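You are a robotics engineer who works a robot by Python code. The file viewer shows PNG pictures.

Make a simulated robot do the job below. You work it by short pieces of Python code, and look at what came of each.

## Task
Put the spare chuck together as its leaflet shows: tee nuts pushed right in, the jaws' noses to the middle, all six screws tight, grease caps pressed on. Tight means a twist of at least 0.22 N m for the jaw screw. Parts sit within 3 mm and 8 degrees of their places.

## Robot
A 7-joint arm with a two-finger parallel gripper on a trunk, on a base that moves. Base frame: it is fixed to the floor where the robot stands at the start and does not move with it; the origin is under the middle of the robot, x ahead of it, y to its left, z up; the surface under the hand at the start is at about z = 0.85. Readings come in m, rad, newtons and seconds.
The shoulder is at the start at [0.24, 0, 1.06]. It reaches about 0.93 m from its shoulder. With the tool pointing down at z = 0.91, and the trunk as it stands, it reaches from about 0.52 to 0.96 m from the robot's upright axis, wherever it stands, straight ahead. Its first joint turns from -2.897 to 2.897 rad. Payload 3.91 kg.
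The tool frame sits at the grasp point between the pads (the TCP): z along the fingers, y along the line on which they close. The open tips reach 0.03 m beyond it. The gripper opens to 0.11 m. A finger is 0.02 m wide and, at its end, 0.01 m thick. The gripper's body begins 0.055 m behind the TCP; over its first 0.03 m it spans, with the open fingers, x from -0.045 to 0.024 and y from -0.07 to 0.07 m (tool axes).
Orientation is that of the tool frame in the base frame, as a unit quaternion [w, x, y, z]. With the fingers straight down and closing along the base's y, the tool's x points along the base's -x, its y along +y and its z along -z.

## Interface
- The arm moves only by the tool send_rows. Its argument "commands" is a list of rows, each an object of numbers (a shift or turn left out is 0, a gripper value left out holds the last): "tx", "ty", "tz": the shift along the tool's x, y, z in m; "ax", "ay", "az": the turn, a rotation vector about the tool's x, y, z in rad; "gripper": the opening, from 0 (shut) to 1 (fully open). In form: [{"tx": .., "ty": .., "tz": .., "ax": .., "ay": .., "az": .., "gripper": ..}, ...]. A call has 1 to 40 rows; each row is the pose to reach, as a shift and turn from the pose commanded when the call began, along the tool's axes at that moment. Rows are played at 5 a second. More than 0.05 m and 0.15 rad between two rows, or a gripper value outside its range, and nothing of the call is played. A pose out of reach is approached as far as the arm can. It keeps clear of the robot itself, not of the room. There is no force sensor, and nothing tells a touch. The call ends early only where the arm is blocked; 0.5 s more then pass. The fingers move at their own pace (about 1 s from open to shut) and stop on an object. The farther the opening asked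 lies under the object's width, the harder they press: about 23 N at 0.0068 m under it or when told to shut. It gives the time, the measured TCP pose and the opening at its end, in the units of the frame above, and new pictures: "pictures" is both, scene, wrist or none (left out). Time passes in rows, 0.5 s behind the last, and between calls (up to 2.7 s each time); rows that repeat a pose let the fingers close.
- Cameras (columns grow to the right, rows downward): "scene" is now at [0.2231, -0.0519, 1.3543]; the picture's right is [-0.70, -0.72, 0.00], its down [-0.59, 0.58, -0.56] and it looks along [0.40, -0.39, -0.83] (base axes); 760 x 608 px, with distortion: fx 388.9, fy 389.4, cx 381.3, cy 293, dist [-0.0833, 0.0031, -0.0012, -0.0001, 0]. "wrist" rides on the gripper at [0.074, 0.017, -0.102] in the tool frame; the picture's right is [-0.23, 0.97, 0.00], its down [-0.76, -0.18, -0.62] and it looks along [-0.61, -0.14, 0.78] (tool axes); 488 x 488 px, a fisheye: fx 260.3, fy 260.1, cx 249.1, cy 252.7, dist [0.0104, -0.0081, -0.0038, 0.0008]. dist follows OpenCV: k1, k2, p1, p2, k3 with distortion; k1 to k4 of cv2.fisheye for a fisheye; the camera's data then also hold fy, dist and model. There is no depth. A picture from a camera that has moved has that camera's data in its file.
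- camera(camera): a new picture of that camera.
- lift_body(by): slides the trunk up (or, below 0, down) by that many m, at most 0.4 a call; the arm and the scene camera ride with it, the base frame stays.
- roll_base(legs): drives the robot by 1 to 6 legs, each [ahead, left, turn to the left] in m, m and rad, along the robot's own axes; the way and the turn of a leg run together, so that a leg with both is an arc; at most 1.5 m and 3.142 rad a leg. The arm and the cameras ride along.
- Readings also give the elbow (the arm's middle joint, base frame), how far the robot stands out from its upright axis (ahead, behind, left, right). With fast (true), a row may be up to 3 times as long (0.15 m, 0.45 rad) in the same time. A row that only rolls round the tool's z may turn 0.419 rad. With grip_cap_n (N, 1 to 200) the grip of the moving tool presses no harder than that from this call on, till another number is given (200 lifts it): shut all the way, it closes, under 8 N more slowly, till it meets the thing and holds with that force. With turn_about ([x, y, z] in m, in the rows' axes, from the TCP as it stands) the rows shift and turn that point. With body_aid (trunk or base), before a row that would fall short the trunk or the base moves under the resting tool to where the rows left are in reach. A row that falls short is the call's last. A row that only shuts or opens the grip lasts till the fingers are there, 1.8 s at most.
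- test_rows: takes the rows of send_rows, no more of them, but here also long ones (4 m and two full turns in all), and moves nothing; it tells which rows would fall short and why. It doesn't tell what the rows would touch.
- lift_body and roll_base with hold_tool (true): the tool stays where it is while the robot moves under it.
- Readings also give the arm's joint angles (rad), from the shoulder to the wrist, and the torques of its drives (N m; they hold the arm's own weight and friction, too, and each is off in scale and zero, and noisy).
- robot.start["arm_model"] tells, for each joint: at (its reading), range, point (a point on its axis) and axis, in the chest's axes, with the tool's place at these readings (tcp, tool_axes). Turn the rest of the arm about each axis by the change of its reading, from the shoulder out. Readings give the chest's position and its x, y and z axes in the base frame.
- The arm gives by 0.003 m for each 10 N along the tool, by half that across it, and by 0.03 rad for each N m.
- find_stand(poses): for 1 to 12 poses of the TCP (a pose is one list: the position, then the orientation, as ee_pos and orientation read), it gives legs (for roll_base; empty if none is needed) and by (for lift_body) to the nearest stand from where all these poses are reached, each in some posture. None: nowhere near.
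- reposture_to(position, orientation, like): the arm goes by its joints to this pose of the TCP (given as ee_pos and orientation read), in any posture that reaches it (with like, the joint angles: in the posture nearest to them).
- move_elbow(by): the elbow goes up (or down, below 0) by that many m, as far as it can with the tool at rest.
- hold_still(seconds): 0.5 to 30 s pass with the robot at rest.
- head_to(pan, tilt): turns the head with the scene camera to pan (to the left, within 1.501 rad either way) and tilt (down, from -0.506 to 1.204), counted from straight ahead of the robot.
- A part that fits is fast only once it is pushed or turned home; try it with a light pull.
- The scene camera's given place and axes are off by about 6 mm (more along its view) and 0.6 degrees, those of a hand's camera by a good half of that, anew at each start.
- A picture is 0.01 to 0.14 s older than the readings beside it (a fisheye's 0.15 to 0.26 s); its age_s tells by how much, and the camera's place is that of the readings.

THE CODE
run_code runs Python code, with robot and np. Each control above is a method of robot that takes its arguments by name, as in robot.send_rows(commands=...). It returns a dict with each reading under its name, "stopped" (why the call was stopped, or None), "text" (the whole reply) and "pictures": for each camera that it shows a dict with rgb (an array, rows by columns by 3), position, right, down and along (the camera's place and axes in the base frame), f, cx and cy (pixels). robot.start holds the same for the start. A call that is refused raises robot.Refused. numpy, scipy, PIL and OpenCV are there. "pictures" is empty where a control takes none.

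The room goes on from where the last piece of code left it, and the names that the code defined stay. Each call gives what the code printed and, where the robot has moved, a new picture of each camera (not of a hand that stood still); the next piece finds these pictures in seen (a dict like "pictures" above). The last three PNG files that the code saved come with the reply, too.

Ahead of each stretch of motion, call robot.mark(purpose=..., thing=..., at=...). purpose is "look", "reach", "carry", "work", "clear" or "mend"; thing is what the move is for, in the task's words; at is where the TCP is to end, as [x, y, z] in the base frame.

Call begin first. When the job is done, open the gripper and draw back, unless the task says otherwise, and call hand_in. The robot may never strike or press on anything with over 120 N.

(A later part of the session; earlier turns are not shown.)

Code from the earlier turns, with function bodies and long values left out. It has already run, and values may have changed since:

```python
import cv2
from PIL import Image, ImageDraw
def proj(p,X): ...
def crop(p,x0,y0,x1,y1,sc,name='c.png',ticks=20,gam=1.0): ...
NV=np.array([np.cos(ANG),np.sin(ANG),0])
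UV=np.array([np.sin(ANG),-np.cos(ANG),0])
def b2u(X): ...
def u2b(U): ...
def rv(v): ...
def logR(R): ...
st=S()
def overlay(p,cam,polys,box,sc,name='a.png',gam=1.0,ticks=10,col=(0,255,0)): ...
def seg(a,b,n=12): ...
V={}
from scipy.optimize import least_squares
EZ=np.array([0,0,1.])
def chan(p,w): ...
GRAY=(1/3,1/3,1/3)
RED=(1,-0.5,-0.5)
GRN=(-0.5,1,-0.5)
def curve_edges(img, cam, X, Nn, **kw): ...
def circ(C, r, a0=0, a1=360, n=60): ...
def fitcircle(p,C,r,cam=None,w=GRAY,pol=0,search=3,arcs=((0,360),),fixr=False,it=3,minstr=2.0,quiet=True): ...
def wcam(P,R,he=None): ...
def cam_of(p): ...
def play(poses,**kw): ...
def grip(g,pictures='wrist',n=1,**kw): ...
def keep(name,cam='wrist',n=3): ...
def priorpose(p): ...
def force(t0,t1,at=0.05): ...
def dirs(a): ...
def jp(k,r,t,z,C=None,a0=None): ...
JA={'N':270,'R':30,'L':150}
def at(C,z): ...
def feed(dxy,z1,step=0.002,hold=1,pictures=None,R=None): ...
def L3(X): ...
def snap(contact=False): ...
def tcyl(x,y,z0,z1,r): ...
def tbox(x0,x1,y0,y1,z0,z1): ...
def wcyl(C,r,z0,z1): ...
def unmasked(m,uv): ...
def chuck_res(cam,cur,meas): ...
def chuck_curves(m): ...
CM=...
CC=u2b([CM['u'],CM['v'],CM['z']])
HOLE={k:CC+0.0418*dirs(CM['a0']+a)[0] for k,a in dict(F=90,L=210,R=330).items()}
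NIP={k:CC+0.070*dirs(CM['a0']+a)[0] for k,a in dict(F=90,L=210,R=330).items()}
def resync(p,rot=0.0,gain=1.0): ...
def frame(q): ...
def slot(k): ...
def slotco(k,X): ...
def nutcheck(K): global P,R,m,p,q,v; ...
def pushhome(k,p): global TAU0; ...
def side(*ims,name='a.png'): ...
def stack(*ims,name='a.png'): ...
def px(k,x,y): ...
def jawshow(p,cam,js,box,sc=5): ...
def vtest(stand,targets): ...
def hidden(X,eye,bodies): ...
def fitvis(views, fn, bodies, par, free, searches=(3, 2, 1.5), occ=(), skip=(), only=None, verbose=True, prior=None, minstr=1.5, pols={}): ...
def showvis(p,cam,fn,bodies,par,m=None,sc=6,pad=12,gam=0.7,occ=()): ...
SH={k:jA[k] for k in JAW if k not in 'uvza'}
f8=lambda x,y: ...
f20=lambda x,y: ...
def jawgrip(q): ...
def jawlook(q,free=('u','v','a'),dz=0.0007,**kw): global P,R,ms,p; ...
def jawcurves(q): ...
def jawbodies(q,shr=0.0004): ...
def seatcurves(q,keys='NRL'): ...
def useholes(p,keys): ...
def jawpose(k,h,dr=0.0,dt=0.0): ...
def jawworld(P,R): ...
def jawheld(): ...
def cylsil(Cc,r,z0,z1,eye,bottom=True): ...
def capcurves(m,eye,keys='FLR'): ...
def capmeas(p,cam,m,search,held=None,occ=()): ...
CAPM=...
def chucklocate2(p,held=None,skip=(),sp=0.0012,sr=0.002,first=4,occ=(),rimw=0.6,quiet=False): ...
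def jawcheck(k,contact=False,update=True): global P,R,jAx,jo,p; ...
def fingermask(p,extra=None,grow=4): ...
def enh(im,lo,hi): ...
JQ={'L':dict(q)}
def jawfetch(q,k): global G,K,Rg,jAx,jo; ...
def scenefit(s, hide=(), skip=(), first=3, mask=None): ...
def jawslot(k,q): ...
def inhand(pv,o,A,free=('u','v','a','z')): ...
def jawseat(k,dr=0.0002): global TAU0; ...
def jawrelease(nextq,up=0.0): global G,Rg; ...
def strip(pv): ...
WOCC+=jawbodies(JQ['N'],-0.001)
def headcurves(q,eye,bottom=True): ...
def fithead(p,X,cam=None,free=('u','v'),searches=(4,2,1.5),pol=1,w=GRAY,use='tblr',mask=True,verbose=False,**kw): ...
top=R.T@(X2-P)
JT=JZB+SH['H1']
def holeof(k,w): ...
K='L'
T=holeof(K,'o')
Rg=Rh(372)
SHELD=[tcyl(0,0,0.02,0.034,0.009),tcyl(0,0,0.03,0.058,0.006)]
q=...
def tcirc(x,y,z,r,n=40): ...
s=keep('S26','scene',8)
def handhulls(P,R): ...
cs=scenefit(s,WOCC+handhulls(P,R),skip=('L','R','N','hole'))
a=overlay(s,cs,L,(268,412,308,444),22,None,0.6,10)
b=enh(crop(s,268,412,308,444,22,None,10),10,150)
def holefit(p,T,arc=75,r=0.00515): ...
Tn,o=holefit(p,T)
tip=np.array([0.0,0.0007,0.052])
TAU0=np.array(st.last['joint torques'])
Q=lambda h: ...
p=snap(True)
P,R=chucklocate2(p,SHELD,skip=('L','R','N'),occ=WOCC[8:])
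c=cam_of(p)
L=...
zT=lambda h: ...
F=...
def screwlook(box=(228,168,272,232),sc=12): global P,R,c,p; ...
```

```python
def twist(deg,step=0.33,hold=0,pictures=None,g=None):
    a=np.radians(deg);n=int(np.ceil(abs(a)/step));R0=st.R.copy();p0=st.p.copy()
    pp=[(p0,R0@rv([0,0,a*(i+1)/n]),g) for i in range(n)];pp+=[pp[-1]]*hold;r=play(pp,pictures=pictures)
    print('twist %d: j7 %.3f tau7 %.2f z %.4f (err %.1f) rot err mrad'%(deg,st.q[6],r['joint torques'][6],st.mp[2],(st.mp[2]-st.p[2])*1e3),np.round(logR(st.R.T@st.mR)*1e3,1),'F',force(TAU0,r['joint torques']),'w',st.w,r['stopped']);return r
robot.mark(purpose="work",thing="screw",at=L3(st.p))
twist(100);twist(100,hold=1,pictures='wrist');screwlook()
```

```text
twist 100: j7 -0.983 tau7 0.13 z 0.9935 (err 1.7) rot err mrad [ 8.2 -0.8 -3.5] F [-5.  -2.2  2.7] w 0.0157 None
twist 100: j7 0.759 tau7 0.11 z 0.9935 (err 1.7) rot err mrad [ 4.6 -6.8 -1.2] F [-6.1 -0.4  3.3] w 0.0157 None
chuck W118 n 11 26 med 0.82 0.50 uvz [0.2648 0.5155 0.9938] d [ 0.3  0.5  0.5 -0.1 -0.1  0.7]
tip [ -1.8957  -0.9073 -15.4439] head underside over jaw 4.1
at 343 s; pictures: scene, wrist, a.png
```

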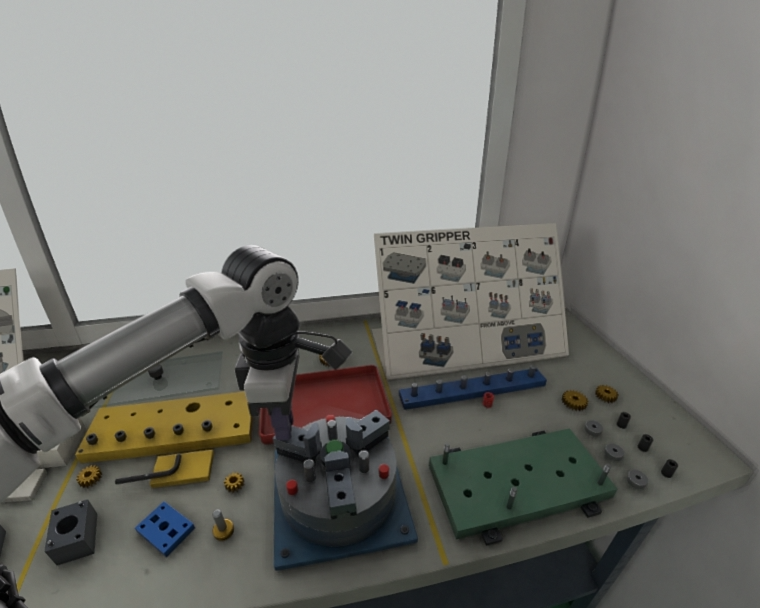

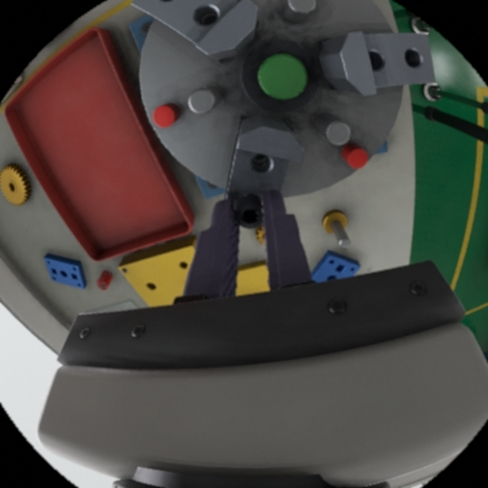

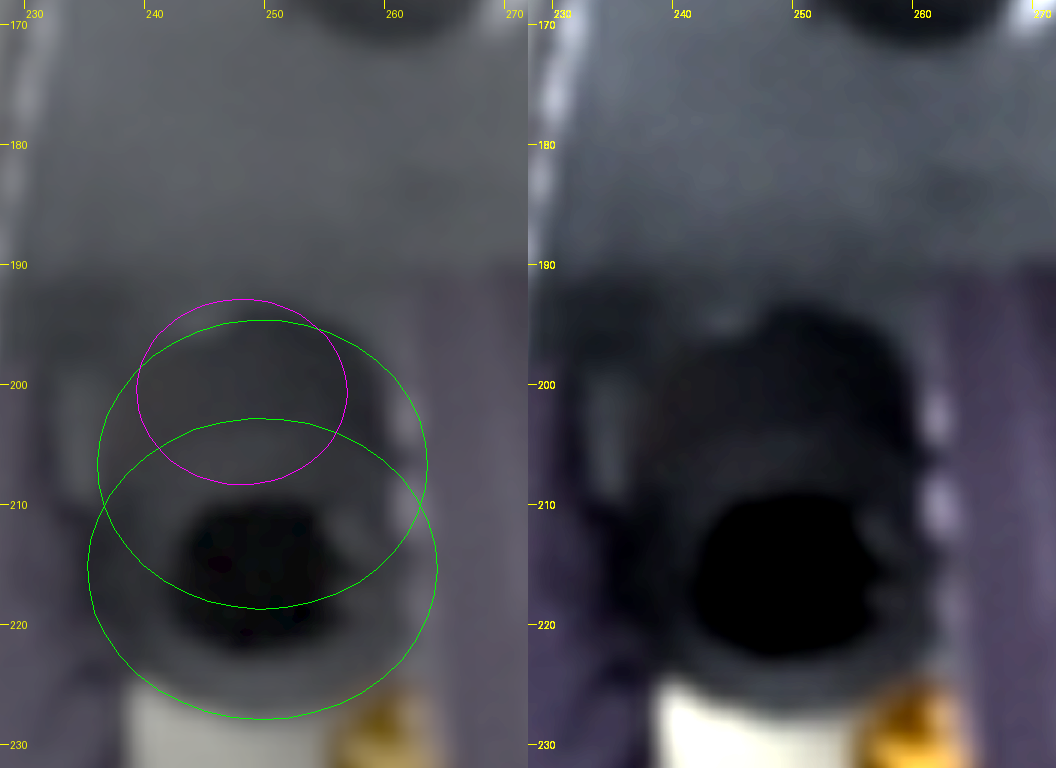

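```python
PLUG=dict(r=0.0115,z0=0.9456,z1=0.958)
def worldcurves(eye,jaws='LRN'):
    o={}
    for k in jaws:
        for n,v in jawcurves(JQ[k]).items():
            if not n.startswith(('bot','rearb','chb','frontb')): o['j'+k+n]=v
    for n,v in chuck_curves(CM).items():
        if n[:3]=='rim': o[n]=v
    o.update(capcurves(CAPM,eye))
    for n,v in cylsil(CC,PLUG['r'],PLUG['z0'],PLUG['z1'],eye).items(): o['plug'+n]=v
    return o
SCREWS={}
def worldbodies(jaws='LRN'):
    B=[b for k in jaws for b in jawbodies(JQ[k])]+[wcyl(HOLE[k],0.0065,0.927,0.957) for k in HOLE]+[wcyl(CC,0.0108,0.9456,0.9575),wcyl(CC,0.0205,0.935,0.9452)]+[wcyl(NIP[k],0.0056,0.928,0.9395) for k in NIP]
    B+=[wcyl(X,0.0085,JT,X[2]+0.0005) for X in SCREWS.values()]
    return B+[np.array([jp(k,r,t,z,CC,CM['a0']) for r in(0.0292,0.0846) for t in(-0.0159,0.0159) for z in(0.0003,0.0135)]) for k in JA]
def worldmeas(p,c,cur,srch,M,extra=()):
    g=255*(np.maximum(chan(p,GRAY),0)/255)**0.8;ch={'cap':chan(p,RED),'plu':chan(p,GRN)};B=worldbodies()+list(extra);m=[];names=list(cur)
    allX=np.vstack([cur[n][0] for n in names]);hid=np.split(hidden(allX,c['position'],B),np.cumsum([len(cur[n][0]) for n in names])[:-1]);H,W=p['rgb'].shape[:2]
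    for n,h in zip(names,hid):
        X,N=cur[n];uv=proj(c,X);ok=~h&(uv.min(1)>4)&(uv[:,0]<W-5)&(uv[:,1]<H-5)
        if M is not None: ok&=unmasked(M,uv)
        if ok.sum()<2 or np.linalg.norm(uv[0]-uv[1])<0.3: continue
        e,k2,_=curve_edges(ch.get(n[:3],g),c,X,np.broadcast_to(N,X.shape),search=srch,pol=-1 if n[:3] in ch else (1 if 'hole' in n else 0),minstr=3.0);ok&=k2
        if ok.any(): m.append((n,np.where(ok)[0],e[ok]))
    return m
def wlocate(p,held=None,sp=0.0012,sr=0.002,first=3.5,skip=(),quiet=False):
    P0,R0=priorpose(p);x=np.zeros(6);M=fingermask(p,held,grow=2)
    for srch in(first,2,1.5):
        c=wcam(P0+x[:3],rv(x[3:])@R0);cur={n:v for n,v in worldcurves(c['position']).items() if not n.startswith(tuple(skip))};m=worldmeas(p,c,cur,srch,M)
        wt=np.concatenate([np.full(len(i),1.0 if n[:3]=='cap' else 0.6) for n,i,e in m])
        def f(x):
            r=chuck_res(wcam(P0+x[:3],rv(x[3:])@R0),cur,m);s_=0.4*max(1,srch/2.5);r=np.sign(r)*s_*np.sqrt(np.log1p((r/s_)**2));return np.r_[wt*r/0.6,x[:2]/(sp*2),x[2]/sp,x[3:]/sr]
        x=least_squares(f,x,x_scale=1e-3).x
    p['pose']=(P0+x[:3],rv(x[3:])@R0);r=chuck_res(wcam(*p['pose']),cur,m);p['meas']=m
    if not quiet: print('wlocate',p['name'],'n',len(r),'med %.2f'%np.median(np.abs(r)),'uvz',b2u(p['pose'][0]),'d',np.round(x*1e3,1))
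    return p['pose']
def wshow(p,box=(100,0,460,260),sc=4,name='a.png',extra=()):
    c=cam_of(p);cur=worldcurves(c['position']);B=worldbodies();L=list(extra)
    for n,(X,N) in cur.items():
        i=np.where(~hidden(X,c['position'],B))[0]
        for g in np.split(i,np.where(np.diff(i)>1)[0]+1):
            if len(g)>1: L.append(X[g])
    im=overlay(p,c,L,box,sc,None,0.6,20);d=ImageDraw.Draw(im)
    for n,i,e in p.get('meas',[]):
        for z in (e-box[:2])*sc: d.ellipse([z[0]-1.5,z[1]-1.5,z[0]+1.5,z[1]+1.5],fill=(255,0,0))
    if name: im.save(name)
    return im
for k in('W115','W116','W117','W118'):
    P,R=wlocate(V[k],SHELD,skip=('jL',));print('   head centre in slot',slotco('L',P+R@[top[0],top[1],0.0275])*1e3)
    c=cam_of(V[k]);q,ms=fitvis([(V[k],c,fingermask(V[k],SHELD,grow=2))],jawcurves,jawbodies,JQ['L'],['u','v','a'],searches=(2.5,1.5),skip=('rearb','bot'),verbose=False);print('   jaw L',slotco('L',frame(q)[0])*1e3,np.degrees(q['a'])-slot('L')[2])
wshow(p)
```

```text
wlocate W115 n 174 med 0.29 uvz [0.2662 0.5149 1.0216] d [ 0.6  0.4  0.2 -0.5 -0.2 -0.9]
   head centre in slot [74.0032  1.4821 67.3802]
   jaw L [61.4432  0.8571 13.9   ] 0.4952037869613548
wlocate W116 n 165 med 0.34 uvz [0.2662 0.5165 1.0062] d [ 1.   0.3  0.7 -0.7  0.2 -1. ]
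   head centre in slot [74.7472  0.0462 52.016 ]
   jaw L [60.8729  0.3866 13.9   ] 0.42485675922623045
wlocate W117 n 148 med 0.36 uvz [0.266  0.5163 0.994 ] d [ 0.5  0.9  0.4 -0.5  0.2 -0.8]
   head centre in slot [74.8346  0.3158 39.8429]
   jaw L [60.9839  0.0736 13.9   ] -0.6079637830132469
wlocate W118 n 66 med 0.68 uvz [0.2649 0.5155 0.9939] d [ 0.3  0.5  0.5 -0.   0.1  0.9]
   head centre in slot [75.3897  1.7372 39.6964]
   jaw L [61.5561  0.8131 13.9   ] 1.9806664499436692
at 343 s; pictures: a.png
```

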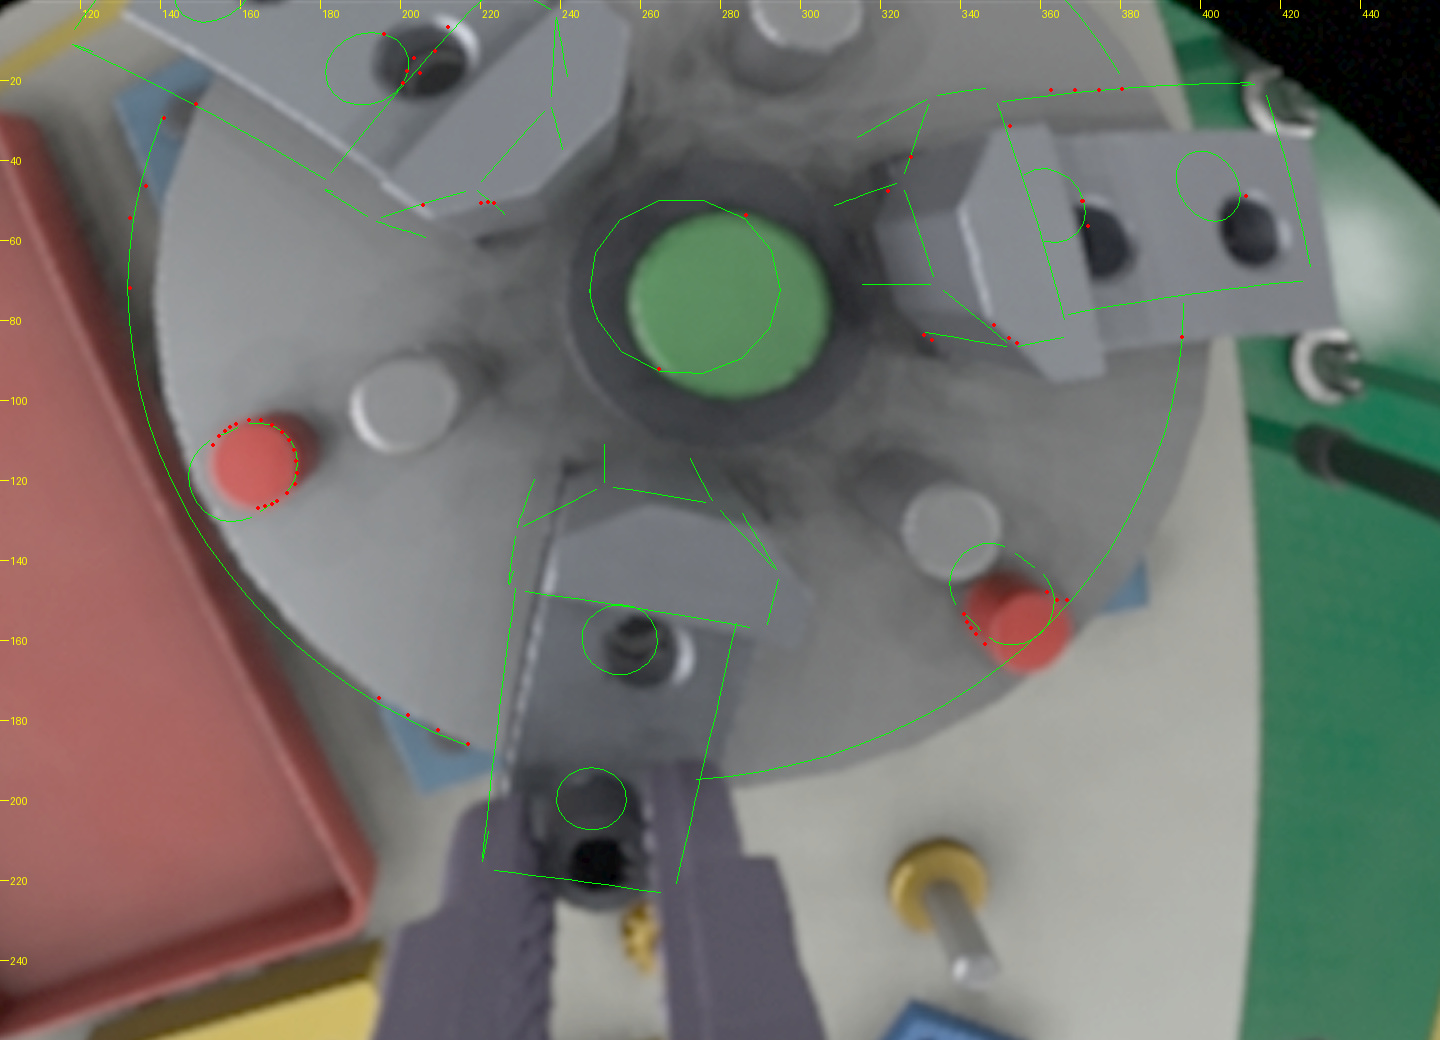

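```python
p=snap(True);P,R=wlocate(p,SHELD,skip=('jL',));print('   head centre in slot',slotco('L',P+R@[top[0],top[1],0.0275])*1e3)
c=cam_of(p);q,ms=fitvis([(p,c,fingermask(p,SHELD,grow=2))],jawcurves,jawbodies,JQ['L'],['u','v','a'],searches=(2.5,1.5),skip=('rearb','bot'),verbose=False);print('   jaw L',slotco('L',frame(q)[0])*1e3,np.degrees(q['a'])-slot('L')[2])
wshow(p);print(p.get('age_s'))
```

```text
wlocate W119 n 66 med 0.50 uvz [0.2649 0.5156 0.9937] d [ 0.4  0.5  0.4  0.  -0.   0.7]
   head centre in slot [75.4257  1.6753 39.5377]
   jaw L [60.7235  1.4292 13.9   ] 3.2943528036314547
0.225
at 343 s; pictures: a.png
```

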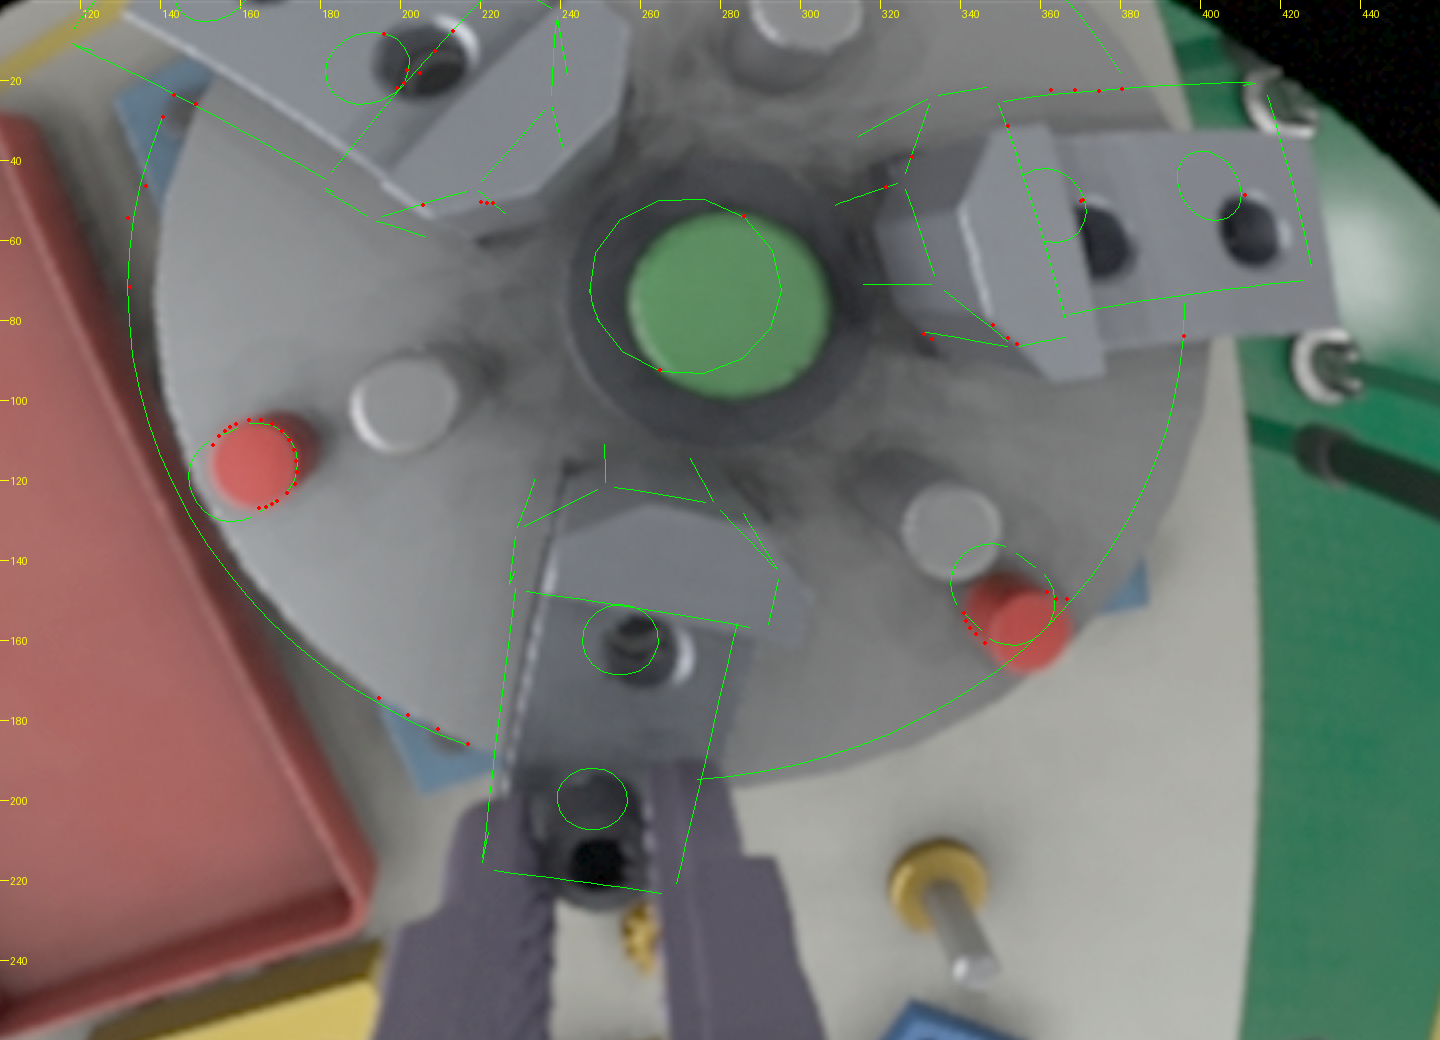

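```python
def wlocate(p,held=None,sp=0.0012,sr=0.002,first=3.5,skip=(),quiet=False,lag=False):
    P0,R0=priorpose(p);x=np.zeros(6);M=fingermask(p,held,grow=2);srz=sr
    if lag:
        red=chan(p,RED);grn=chan(p,GRN);best=None
        for a in np.radians(np.arange(-12,12.1,0.5)):
            c=wcam(P0,rv([0,0,a])@R0);sc=0
            for img,X in [(red,circ(at(NIP[k],0.9403),0.006,n=16)) for k in NIP]+[(grn,circ(at(CC,0.958),0.0105,n=16))]:
                uv=proj(c,X);ok=unmasked(M,uv)&(uv.min(1)>2)&(uv.max(1)<485);uv=uv[ok].round().astype(int);sc+=np.clip(img[uv[:,1],uv[:,0]],0,40).sum()
            if best is None or sc>best[0]: best=(sc,a)
        R0=rv([0,0,best[1]])@R0;srz=0.02;print('  lag roll %.1f deg'%np.degrees(best[1]))
    for srch in(first,2,1.5):
        c=wcam(P0+x[:3],rv(x[3:])@R0);cur={n:v for n,v in worldcurves(c['position']).items() if not n.startswith(tuple(skip))};m=worldmeas(p,c,cur,srch,M)
        wt=np.concatenate([np.full(len(i),1.0 if n[:3]=='cap' else 0.6) for n,i,e in m])
        def f(x):
            r=chuck_res(wcam(P0+x[:3],rv(x[3:])@R0),cur,m);s_=0.4*max(1,srch/2.5);r=np.sign(r)*s_*np.sqrt(np.log1p((r/s_)**2));return np.r_[wt*r/0.6,x[:2]/(sp*2),x[2]/sp,x[3:5]/sr,x[5]/srz]
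        x=least_squares(f,x,x_scale=1e-3).x
    p['pose']=(P0+x[:3],rv(x[3:])@R0);r=chuck_res(wcam(*p['pose']),cur,m);p['meas']=m
    if not quiet: print('wlocate',p['name'],'n',len(r),'med %.2f'%np.median(np.abs(r)),'uvz',b2u(p['pose'][0]),'d',np.round(x*1e3,1))
    return p['pose']
P,R=wlocate(p,SHELD,skip=('jL',),lag=True);print('   head centre in slot',slotco('L',P+R@[top[0],top[1],0.0275])*1e3)
c=cam_of(p)
for k in 'LRN':
    q,ms=fitvis([(p,c,fingermask(p,SHELD,grow=2))],jawcurves,jawbodies,JQ[k],['u','v','a'],searches=(2.5,1.5),skip=('rearb','bot'),verbose=False);print('   jaw',k,slotco(k,frame(q)[0])*1e3,np.degrees(q['a'])-slot(k)[2])
wshow(p)
```

```text
lag roll 3.5 deg
wlocate W119 n 341 med 0.37 uvz [0.2662 0.5167 0.993 ] d [  0.3  -1.3  -0.4   0.8  -0.3 -10.7]
   head centre in slot [74.7856  0.0763 38.7691]
   jaw L [61.2536  0.0075 13.9   ] -1.1608045594647933
   jaw R [60.7358 -0.0694 13.9   ] -0.41063424222820544
   jaw N [61.371 -0.658 13.9  ] -360.08009375209406
at 343 s; pictures: a.png
```

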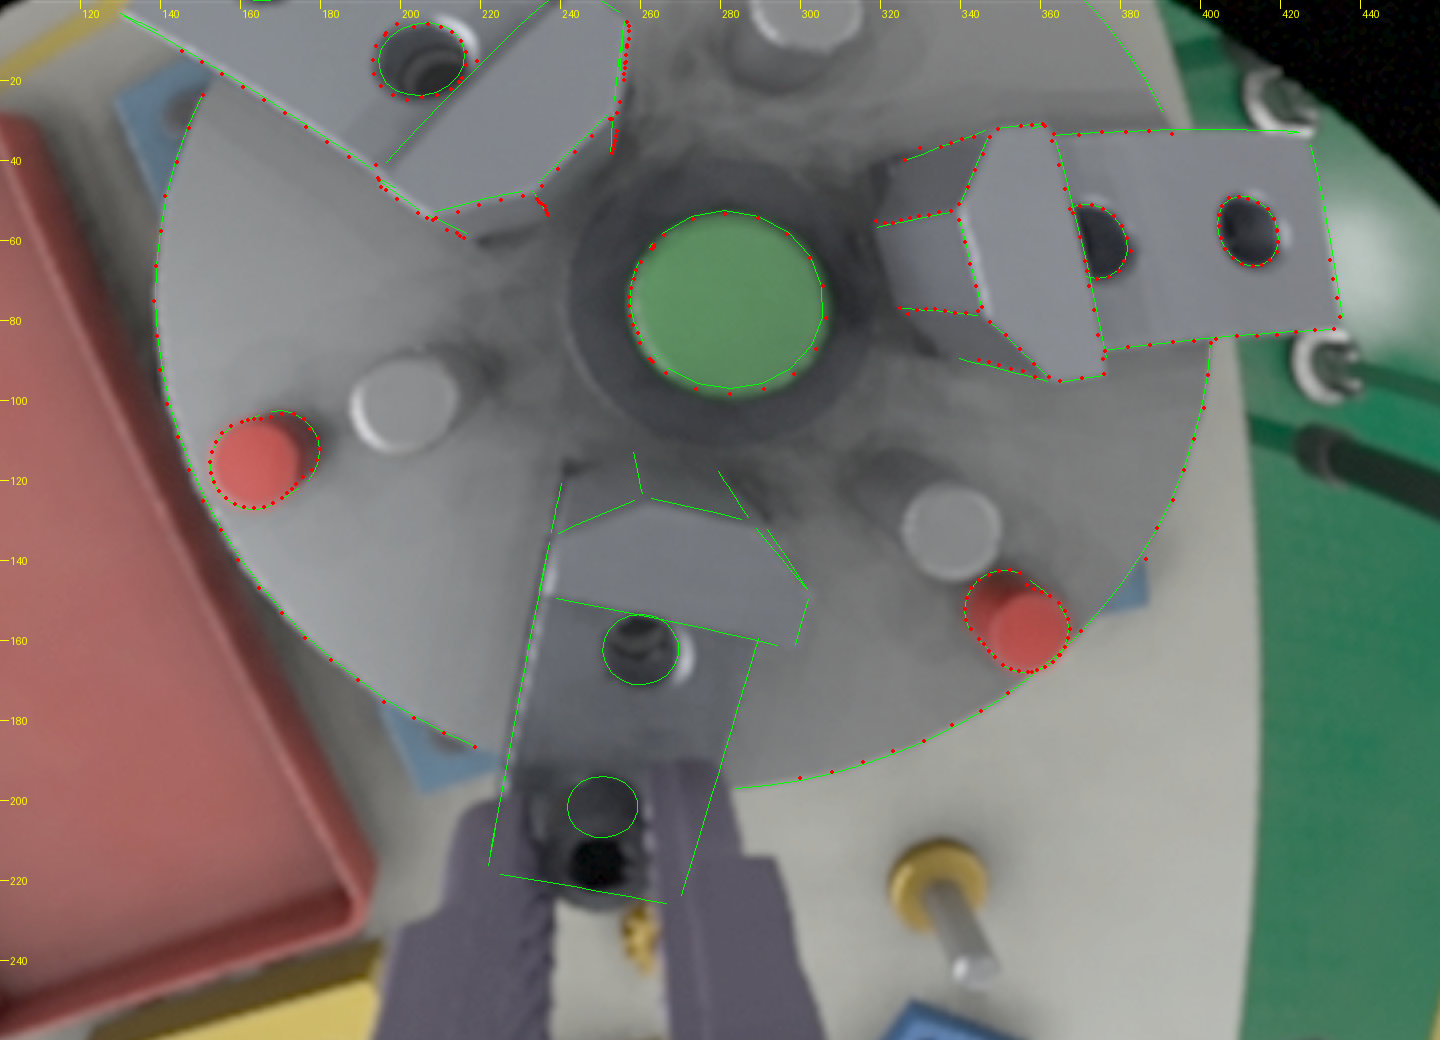

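```python
play([(st.p+u2b([-0.0008,0,-0.0006]),st.R,None)],pictures=None)
twist(112,hold=2,pictures='wrist')
def screwlook(lag=True,k=None):
    global p,P,R,c
    k=k or K;p=snap(True);P,R=wlocate(p,SHELD,lag=lag);c=cam_of(p);print('   head centre in slot',slotco(k,P+R@[top[0],top[1],top[2]+0.005])*1e3,'underside over jaw %.1f'%(((P+R@top)[2]-0.01-JT)*1e3))
    side(wshow(p,sc=3,name=None),enh(crop(p,228,180,272,232,12,None,10),10,120))
screwlook()
```

```text
twist 112: j7 2.704 tau7 0.15 z 0.9917 (err 0.5) rot err mrad [-4.7 -6.5 -1. ] F [-1.8  1.9  5.7] w 0.0157 None
  lag roll 2.0 deg
wlocate W120 n 393 med 0.36 uvz [0.2661 0.5161 0.9933] d [-0.7  0.3  1.6  0.2 -0.3  1.3]
   head centre in slot [74.7929  0.3581 39.147 ] underside over jaw 3.6
at 345 s; pictures: scene, wrist, a.png
```

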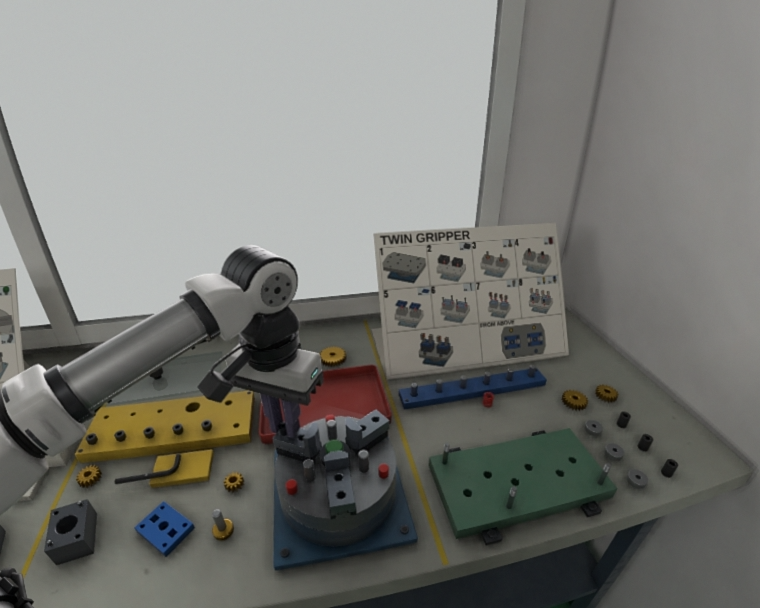

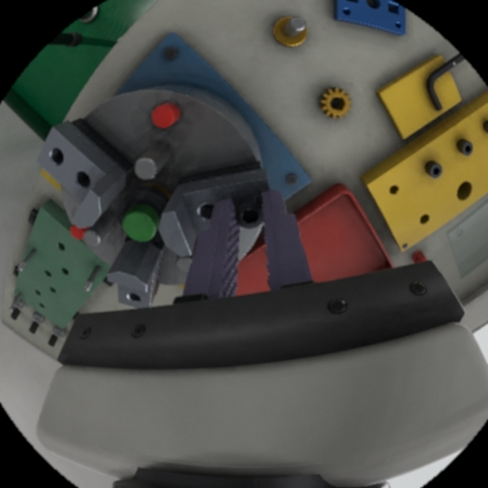

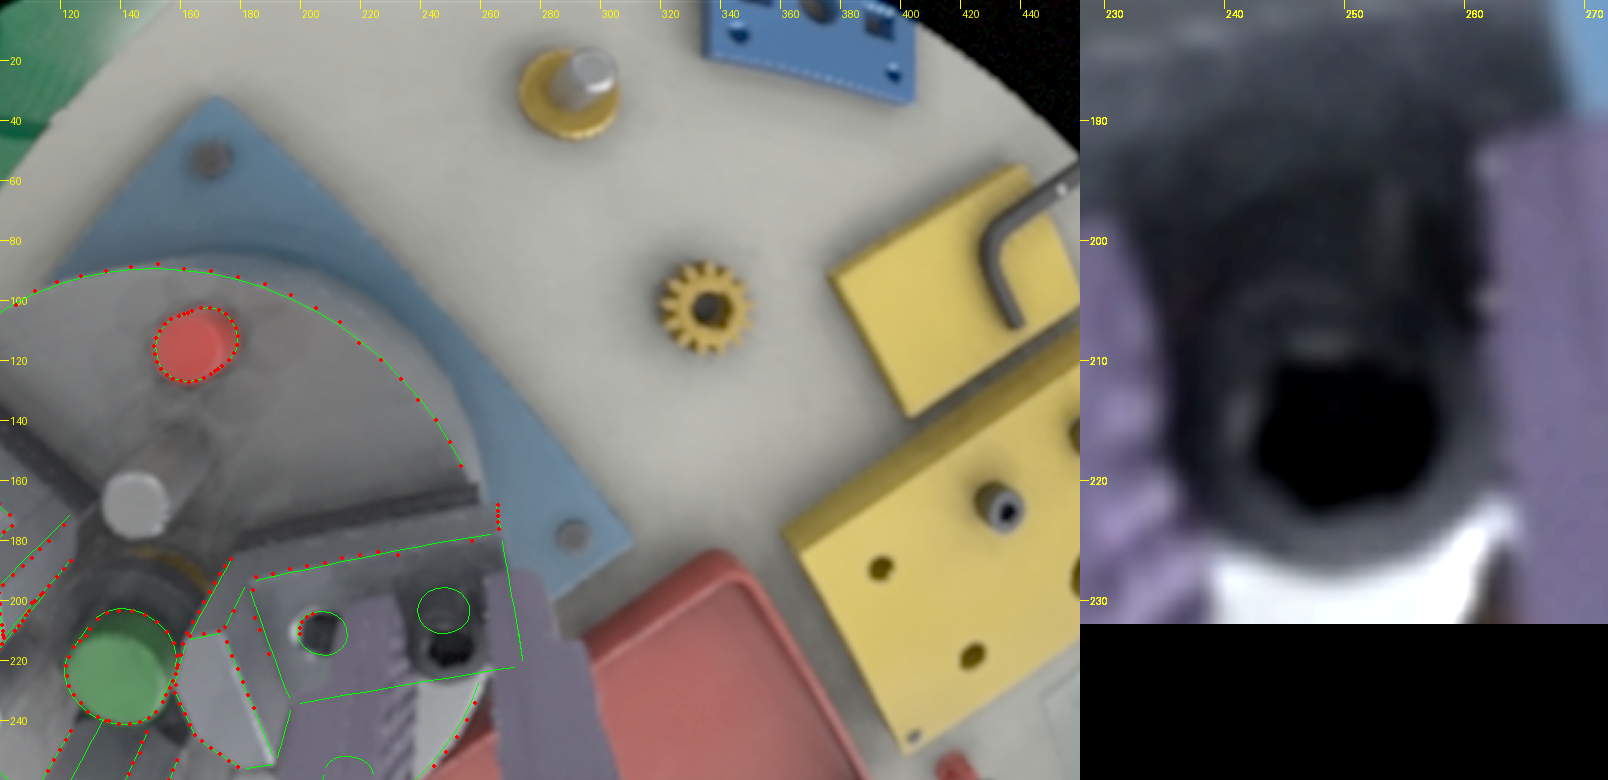

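```python
play([(st.p+[0,0,0.0006],st.R,0.22)],pictures=None)
twist(-158);twist(-158,hold=3,pictures='wrist')
p=snap();P,R=wlocate(p,[tcyl(0,0,0.02,0.036,0.009)]);c=cam_of(p)
def sockcurves(q):
    O=u2b([q['u'],q['v'],q['z']]);o={}
    for i in range(6):
        n,t=dirs(np.degrees(q['a'])+60*i);h=q['af']/2;l=h*0.577*0.7;o['s%d'%i]=(seg(O+n*h-t*l-EZ*q['sd'],O+n*h+t*l-EZ*q['sd'],4),n)
    return o
def fitsock(p,X,cam=None,free=('u','v','a'),af=0.0082,verbose=True,a0=None):
    cam=cam or cam_of(p);U=b2u(X);best=None;g=chan(p,GRAY).astype(np.float32)
    q=dict(u=U[0],v=U[1],z=U[2],a=0.0,af=af,sd=0.0008)
    o=fitcircle(p,X-EZ*q['sd'],af*0.525,cam,GRAY,1,search=2.5,fixr=False,minstr=1.0);U=o['U'];q.update(u=U[0],v=U[1])
    # six-fold part of the brightness on a ring across the socket's edge
    a=np.radians(np.arange(0,360,3));Cc=u2b([U[0],U[1],q['z']-q['sd']]);D=np.cos(a)[:,None]*UV+np.sin(a)[:,None]*NV;rs=np.arange(0.0025,0.0062,0.0001)
    uv=proj(cam,Cc+rs[:,None,None]*D[None]).astype(np.float32);I=cv2.remap(g,uv[...,0],uv[...,1],cv2.INTER_CUBIC);lo=np.median(I[:5]);rad=[]
    for j in range(len(a)):
        hi=min(np.median(I[-6:]),I[-10:,j].max());th=(lo+hi)/2;i=np.argmax(I[:,j]>th);rad.append(rs[i] if i==0 else rs[i-1]+0.0001*(th-I[i-1,j])/(I[i,j]-I[i-1,j]))
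    rad=np.array(rad);A=np.stack([np.ones_like(a)]+[f(k*a) for k in(1,2,3,6) for f in(np.cos,np.sin)],1);co=np.linalg.lstsq(A,rad,rcond=None)[0]
    corner=np.arctan2(co[-1],co[-2])/6;q['a']=float(corner+np.pi/6);q['amp']=float(np.hypot(co[-1],co[-2]));q['rm']=co[0];q['u']+=co[1];q['v']+=co[2]
    if verbose: print('  socket uv %.4f %.4f flat normal %.1f deg (mod 60) amp %.2f mean r %.2f rms %.2f'%(q['u'],q['v'],np.degrees(q['a'])%60,q['amp']*1e3,co[0]*1e3,np.std(rad-A@co)*1e3))
    return q
def showsock(p,q,cam=None,sc=14,lo=10,hi=120):
    cam=cam or cam_of(p);X=u2b([q['u'],q['v'],q['z']]);uv=proj(cam,X);box=[int(uv[0]-20),int(uv[1]-24),int(uv[0]+20),int(uv[1]+18)]
    return side(overlay(p,cam,[X for X,N in sockcurves(q).values()]+[circ(X,0.0079)],box,sc,None,0.5),enh(crop(p,*box,sc,None,10),lo,hi),name=None)
Xh=at(jp('L',0.0745,0.0,0,CC,CM['a0']),JT+0.012);qs=fitsock(p,Xh);print(slotco('L',u2b([qs['u'],qs['v'],qs['z']]))*1e3)
s=keep('S27','scene',8);side(showsock(p,qs),crop(s,260,400,310,442,14,None,10,0.6))
```

```text
twist -158: j7 0.003 tau7 0.14 z 0.9923 (err 0.5) rot err mrad [ 1.3 -4.3 -0.3] F [-0.3 -0.2  1.4] w 0.0245 None
twist -158: j7 -2.752 tau7 0.11 z 0.9912 (err -0.6) rot err mrad [-1.1  1.7 -1.6] F [-0.1 -0.1  1.1] w 0.0245 None
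wlocate W121 n 181 med 0.35 uvz [0.2665 0.5165 0.9919] d [ 1.3 -0.   0.4 -0.3  0.6 -0.2]
  socket uv 0.2669 0.5172 flat normal 56.4 deg (mod 60) amp 0.09 mean r 4.15 rms 0.24
[74.3229 -0.8347 42.5836]
at 350 s; pictures: scene, wrist, a.png
```

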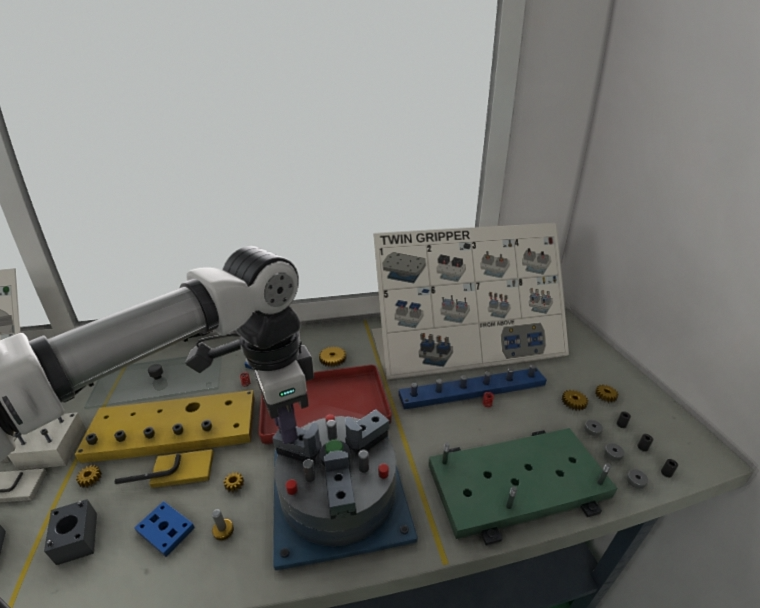

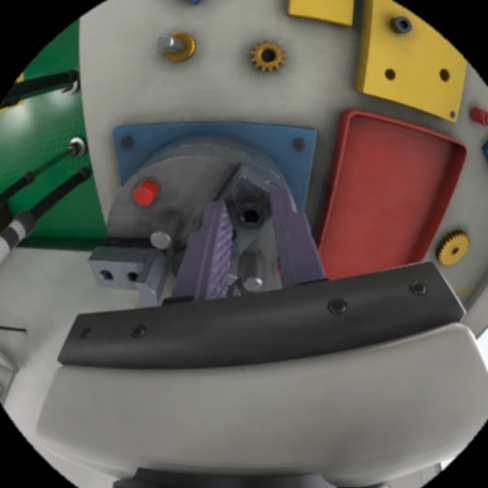

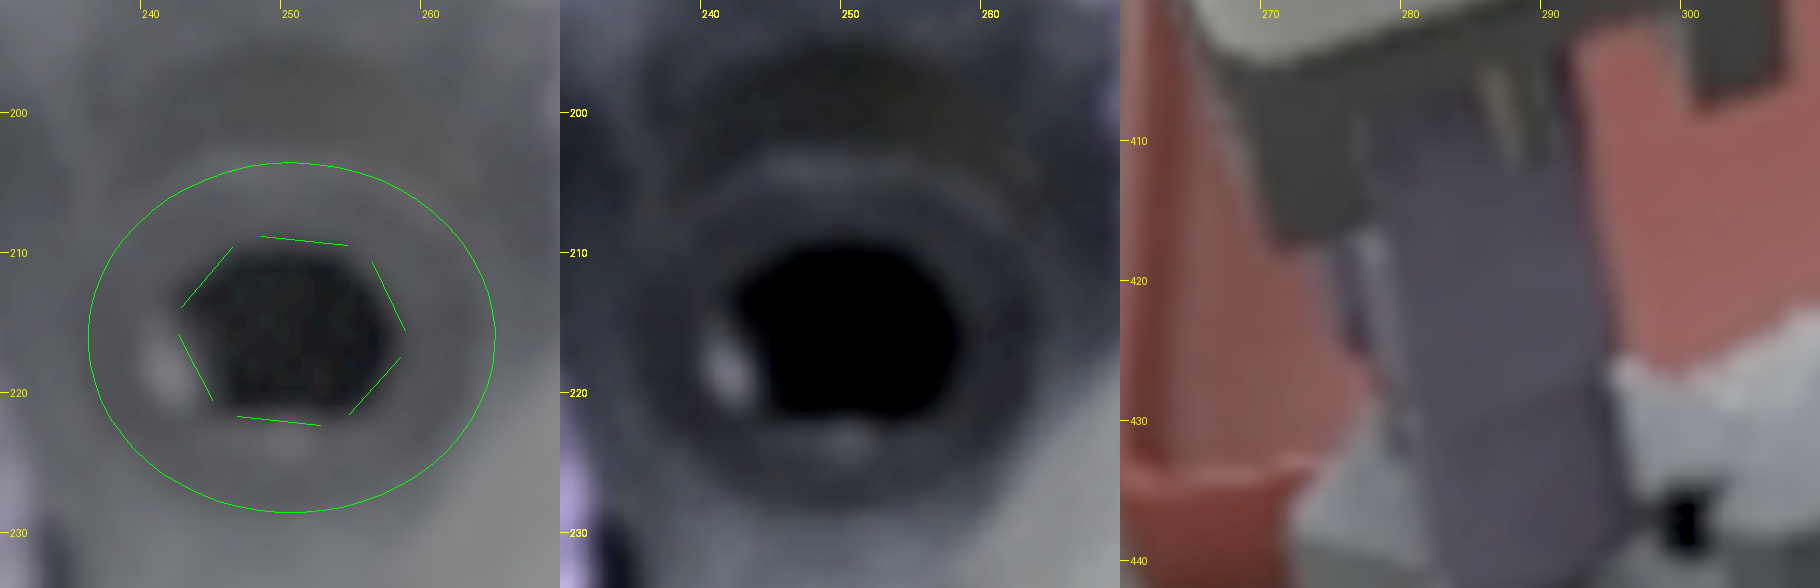

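```python
print('head in tool',R.T@(u2b([qs['u'],qs['v'],qs['z']])-P)*1e3)
grip(0.0,pictures=None)
twist(105);twist(105);twist(105,hold=3,pictures='wrist')
screwlook(False);qs2=fitsock(p,P+R@top);showsock(p,qs2).save('b.png')
```

```text
head in tool [-0.5676  0.556  22.6101]
twist 105: j7 -0.963 tau7 0.10 z 0.9911 (err -0.7) rot err mrad [ 3.5 -7.7  6.9] F [-3.1 -2.8 -0.4] w 0.0151 None
twist 105: j7 0.876 tau7 0.13 z 0.9902 (err -1.6) rot err mrad [ 2.4 -7.6  1.7] F [-4.6  1.4  1.3] w 0.015 None
twist 105: j7 2.702 tau7 0.08 z 0.9906 (err -1.2) rot err mrad [ 0.5 -2.8  3.7] F [-0.4  2.2 -2.4] w 0.015 None
wlocate W122 n 369 med 0.48 uvz [0.2662 0.5165 0.9904] d [-0.6  0.3  0.4  0.6 -1.8  0.3]
   head centre in slot [74.7919  0.085  36.2052] underside over jaw 0.6
  socket uv 0.2667 0.5172 flat normal 18.8 deg (mod 60) amp 0.09 mean r 4.14 rms 0.28
at 356 s; pictures: scene, wrist, a.png, b.png
```

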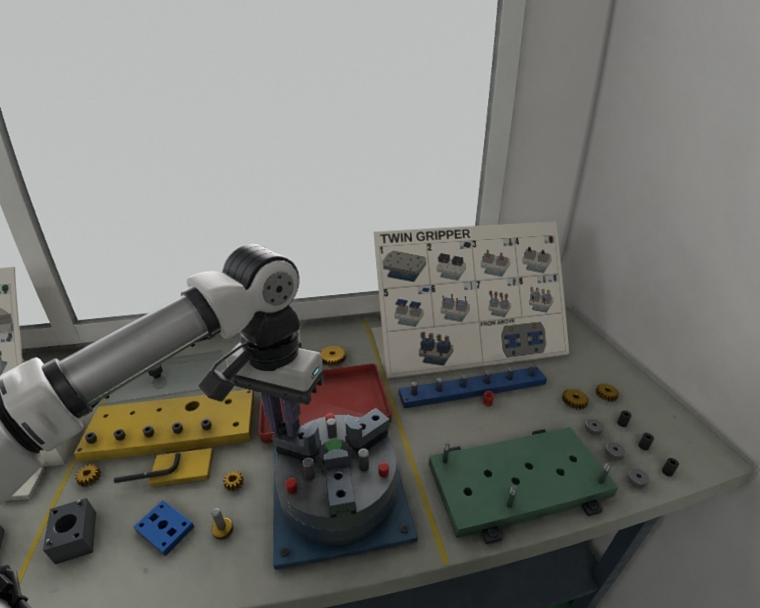

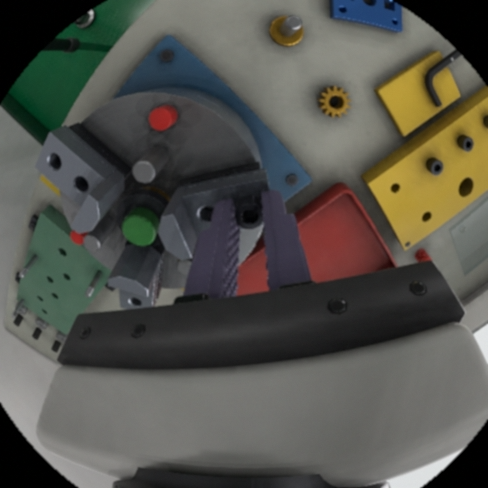

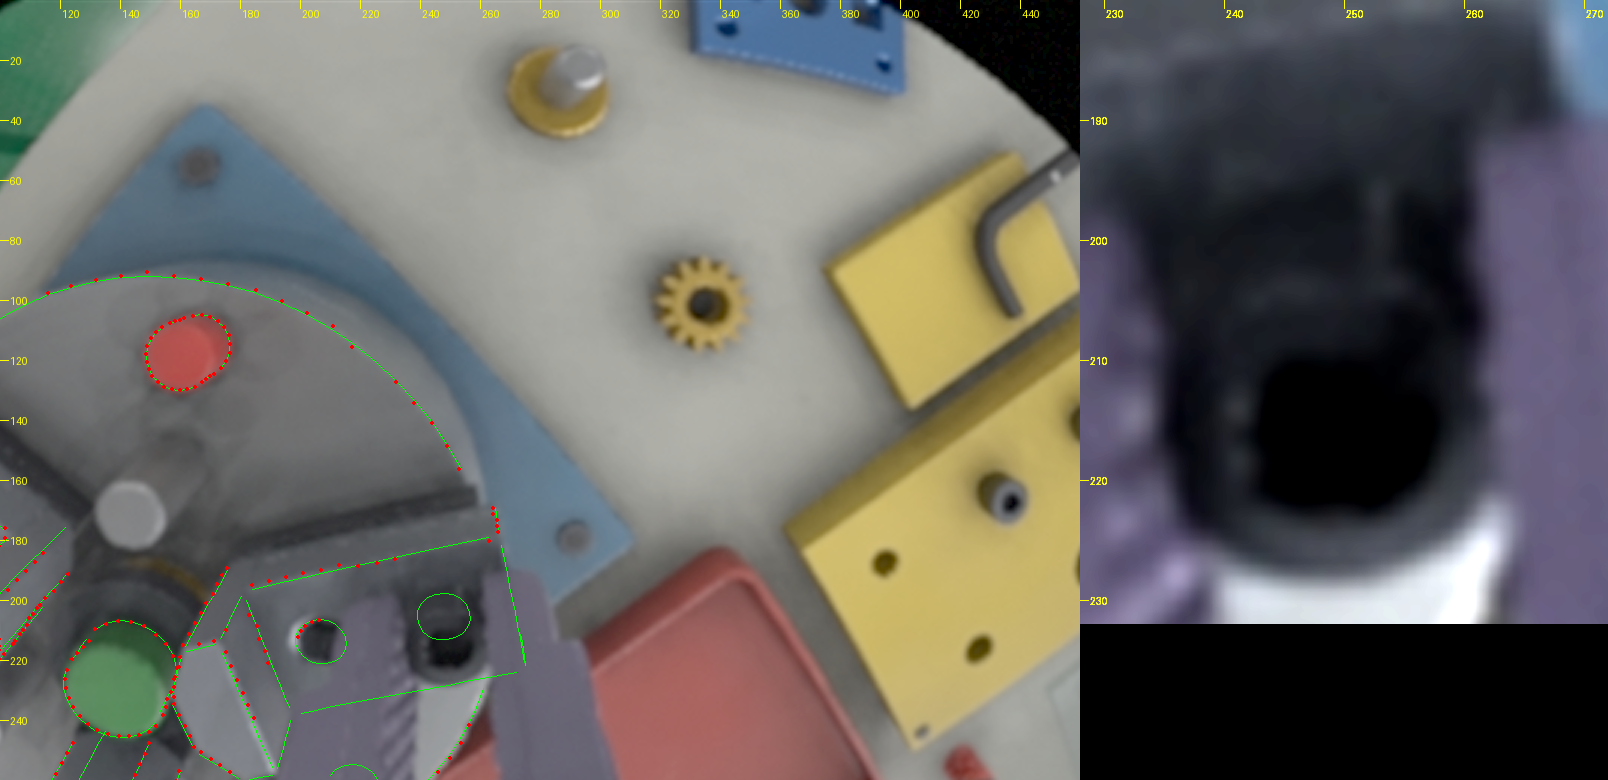

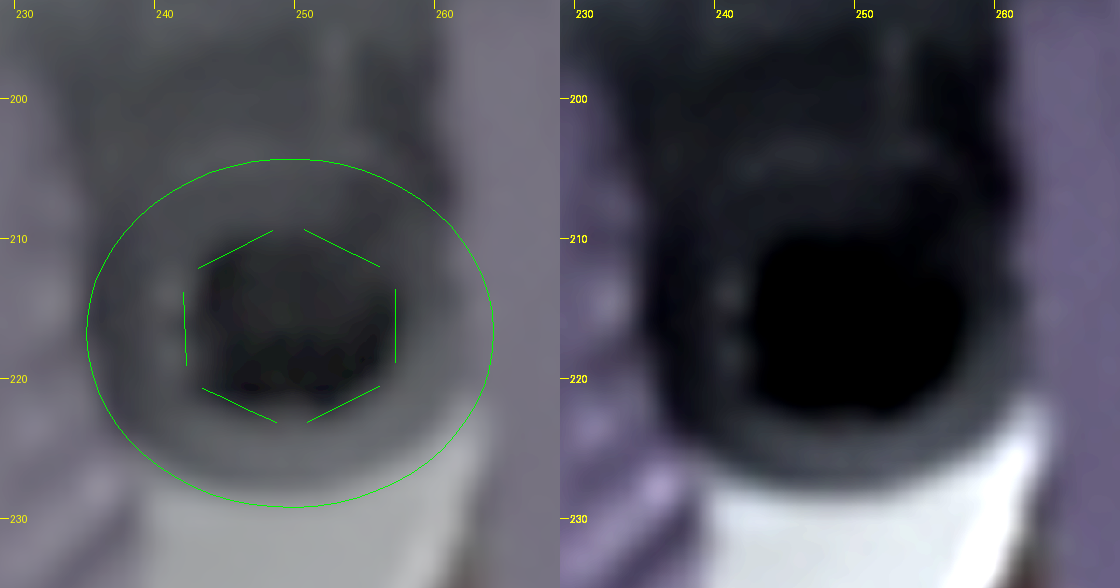

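```python
play([(st.p+[0,0,-0.0012],st.R,0.22)],pictures=None)
twist(-158);twist(-157);grip(0.0,pictures=None);print(st.w,st.last['joint torques'])
T7=[]
for i in range(6):
    r=twist(60 if i<2 else 40);T7.append(r['joint torques'][6])
    if len(T7)>1 and min(T7[-2:])>0.22: break
play([(st.p,st.R,None)]*2,pictures='wrist');print(st.last['joint torques'])
screwlook(False);qs2=fitsock(p,P+R@top);showsock(p,qs2).save('b.png')
```

```text
twist -158: j7 -0.014 tau7 0.14 z 0.9896 (err -1.0) rot err mrad [-3.  -8.4 -4.1] F [-0.7 -0.   0.4] w 0.0241 None
twist -157: j7 -2.749 tau7 0.14 z 0.9912 (err 0.6) rot err mrad [ 0.6  2.8 -1.6] F [-0.4 -0.1  2.5] w 0.0241 None
0.0151 [0.68, 10.38, -7.94, -1.49, -0.29, 0.35, 0.07]
twist 60: j7 -1.747 tau7 0.12 z 0.9918 (err 1.2) rot err mrad [ 1.9  2.1 -1.2] F [-3.   0.3  1.5] w 0.0151 None
twist 60: j7 -0.702 tau7 0.12 z 0.9895 (err -1.1) rot err mrad [ 5.3 -2.8  2.2] F [-3.6  0.1  0.8] w 0.0151 None
twist 40: j7 -0.007 tau7 0.13 z 0.9895 (err -1.1) rot err mrad [ 5.7 -0.3  0.2] F [-6.  -0.1  1.5] w 0.0147 None
twist 40: j7 0.695 tau7 0.12 z 0.9913 (err 0.7) rot err mrad [ 0.4 -6.3  4. ] F [-3.3  0.7 -1.1] w 0.0147 None
twist 40: j7 1.393 tau7 0.12 z 0.9911 (err 0.5) rot err mrad [-1.9 -4.1  6.8] F [-3.1  2.5 -0.9] w 0.0147 None
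twist 40: j7 2.094 tau7 0.11 z 0.9909 (err 0.3) rot err mrad [-4.4 -7.   7.5] F [-2.8  1.8  1.4] w 0.0147 None
[1.6, 10.79, -8.53, -0.57, -0.68, -0.14, 0.08]
wlocate W123 n 481 med 0.44 uvz [0.2664 0.5154 0.9903] d [-0.6  0.6 -0.   0.8 -2.  -0.7]
   head centre in slot [74.2298  1.0224 36.0624] underside over jaw 0.5
  socket uv 0.2661 0.5180 flat normal 55.9 deg (mod 60) amp 0.04 mean r 3.53 rms 0.29
at 370 s; pictures: scene, wrist, a.png, b.png
```

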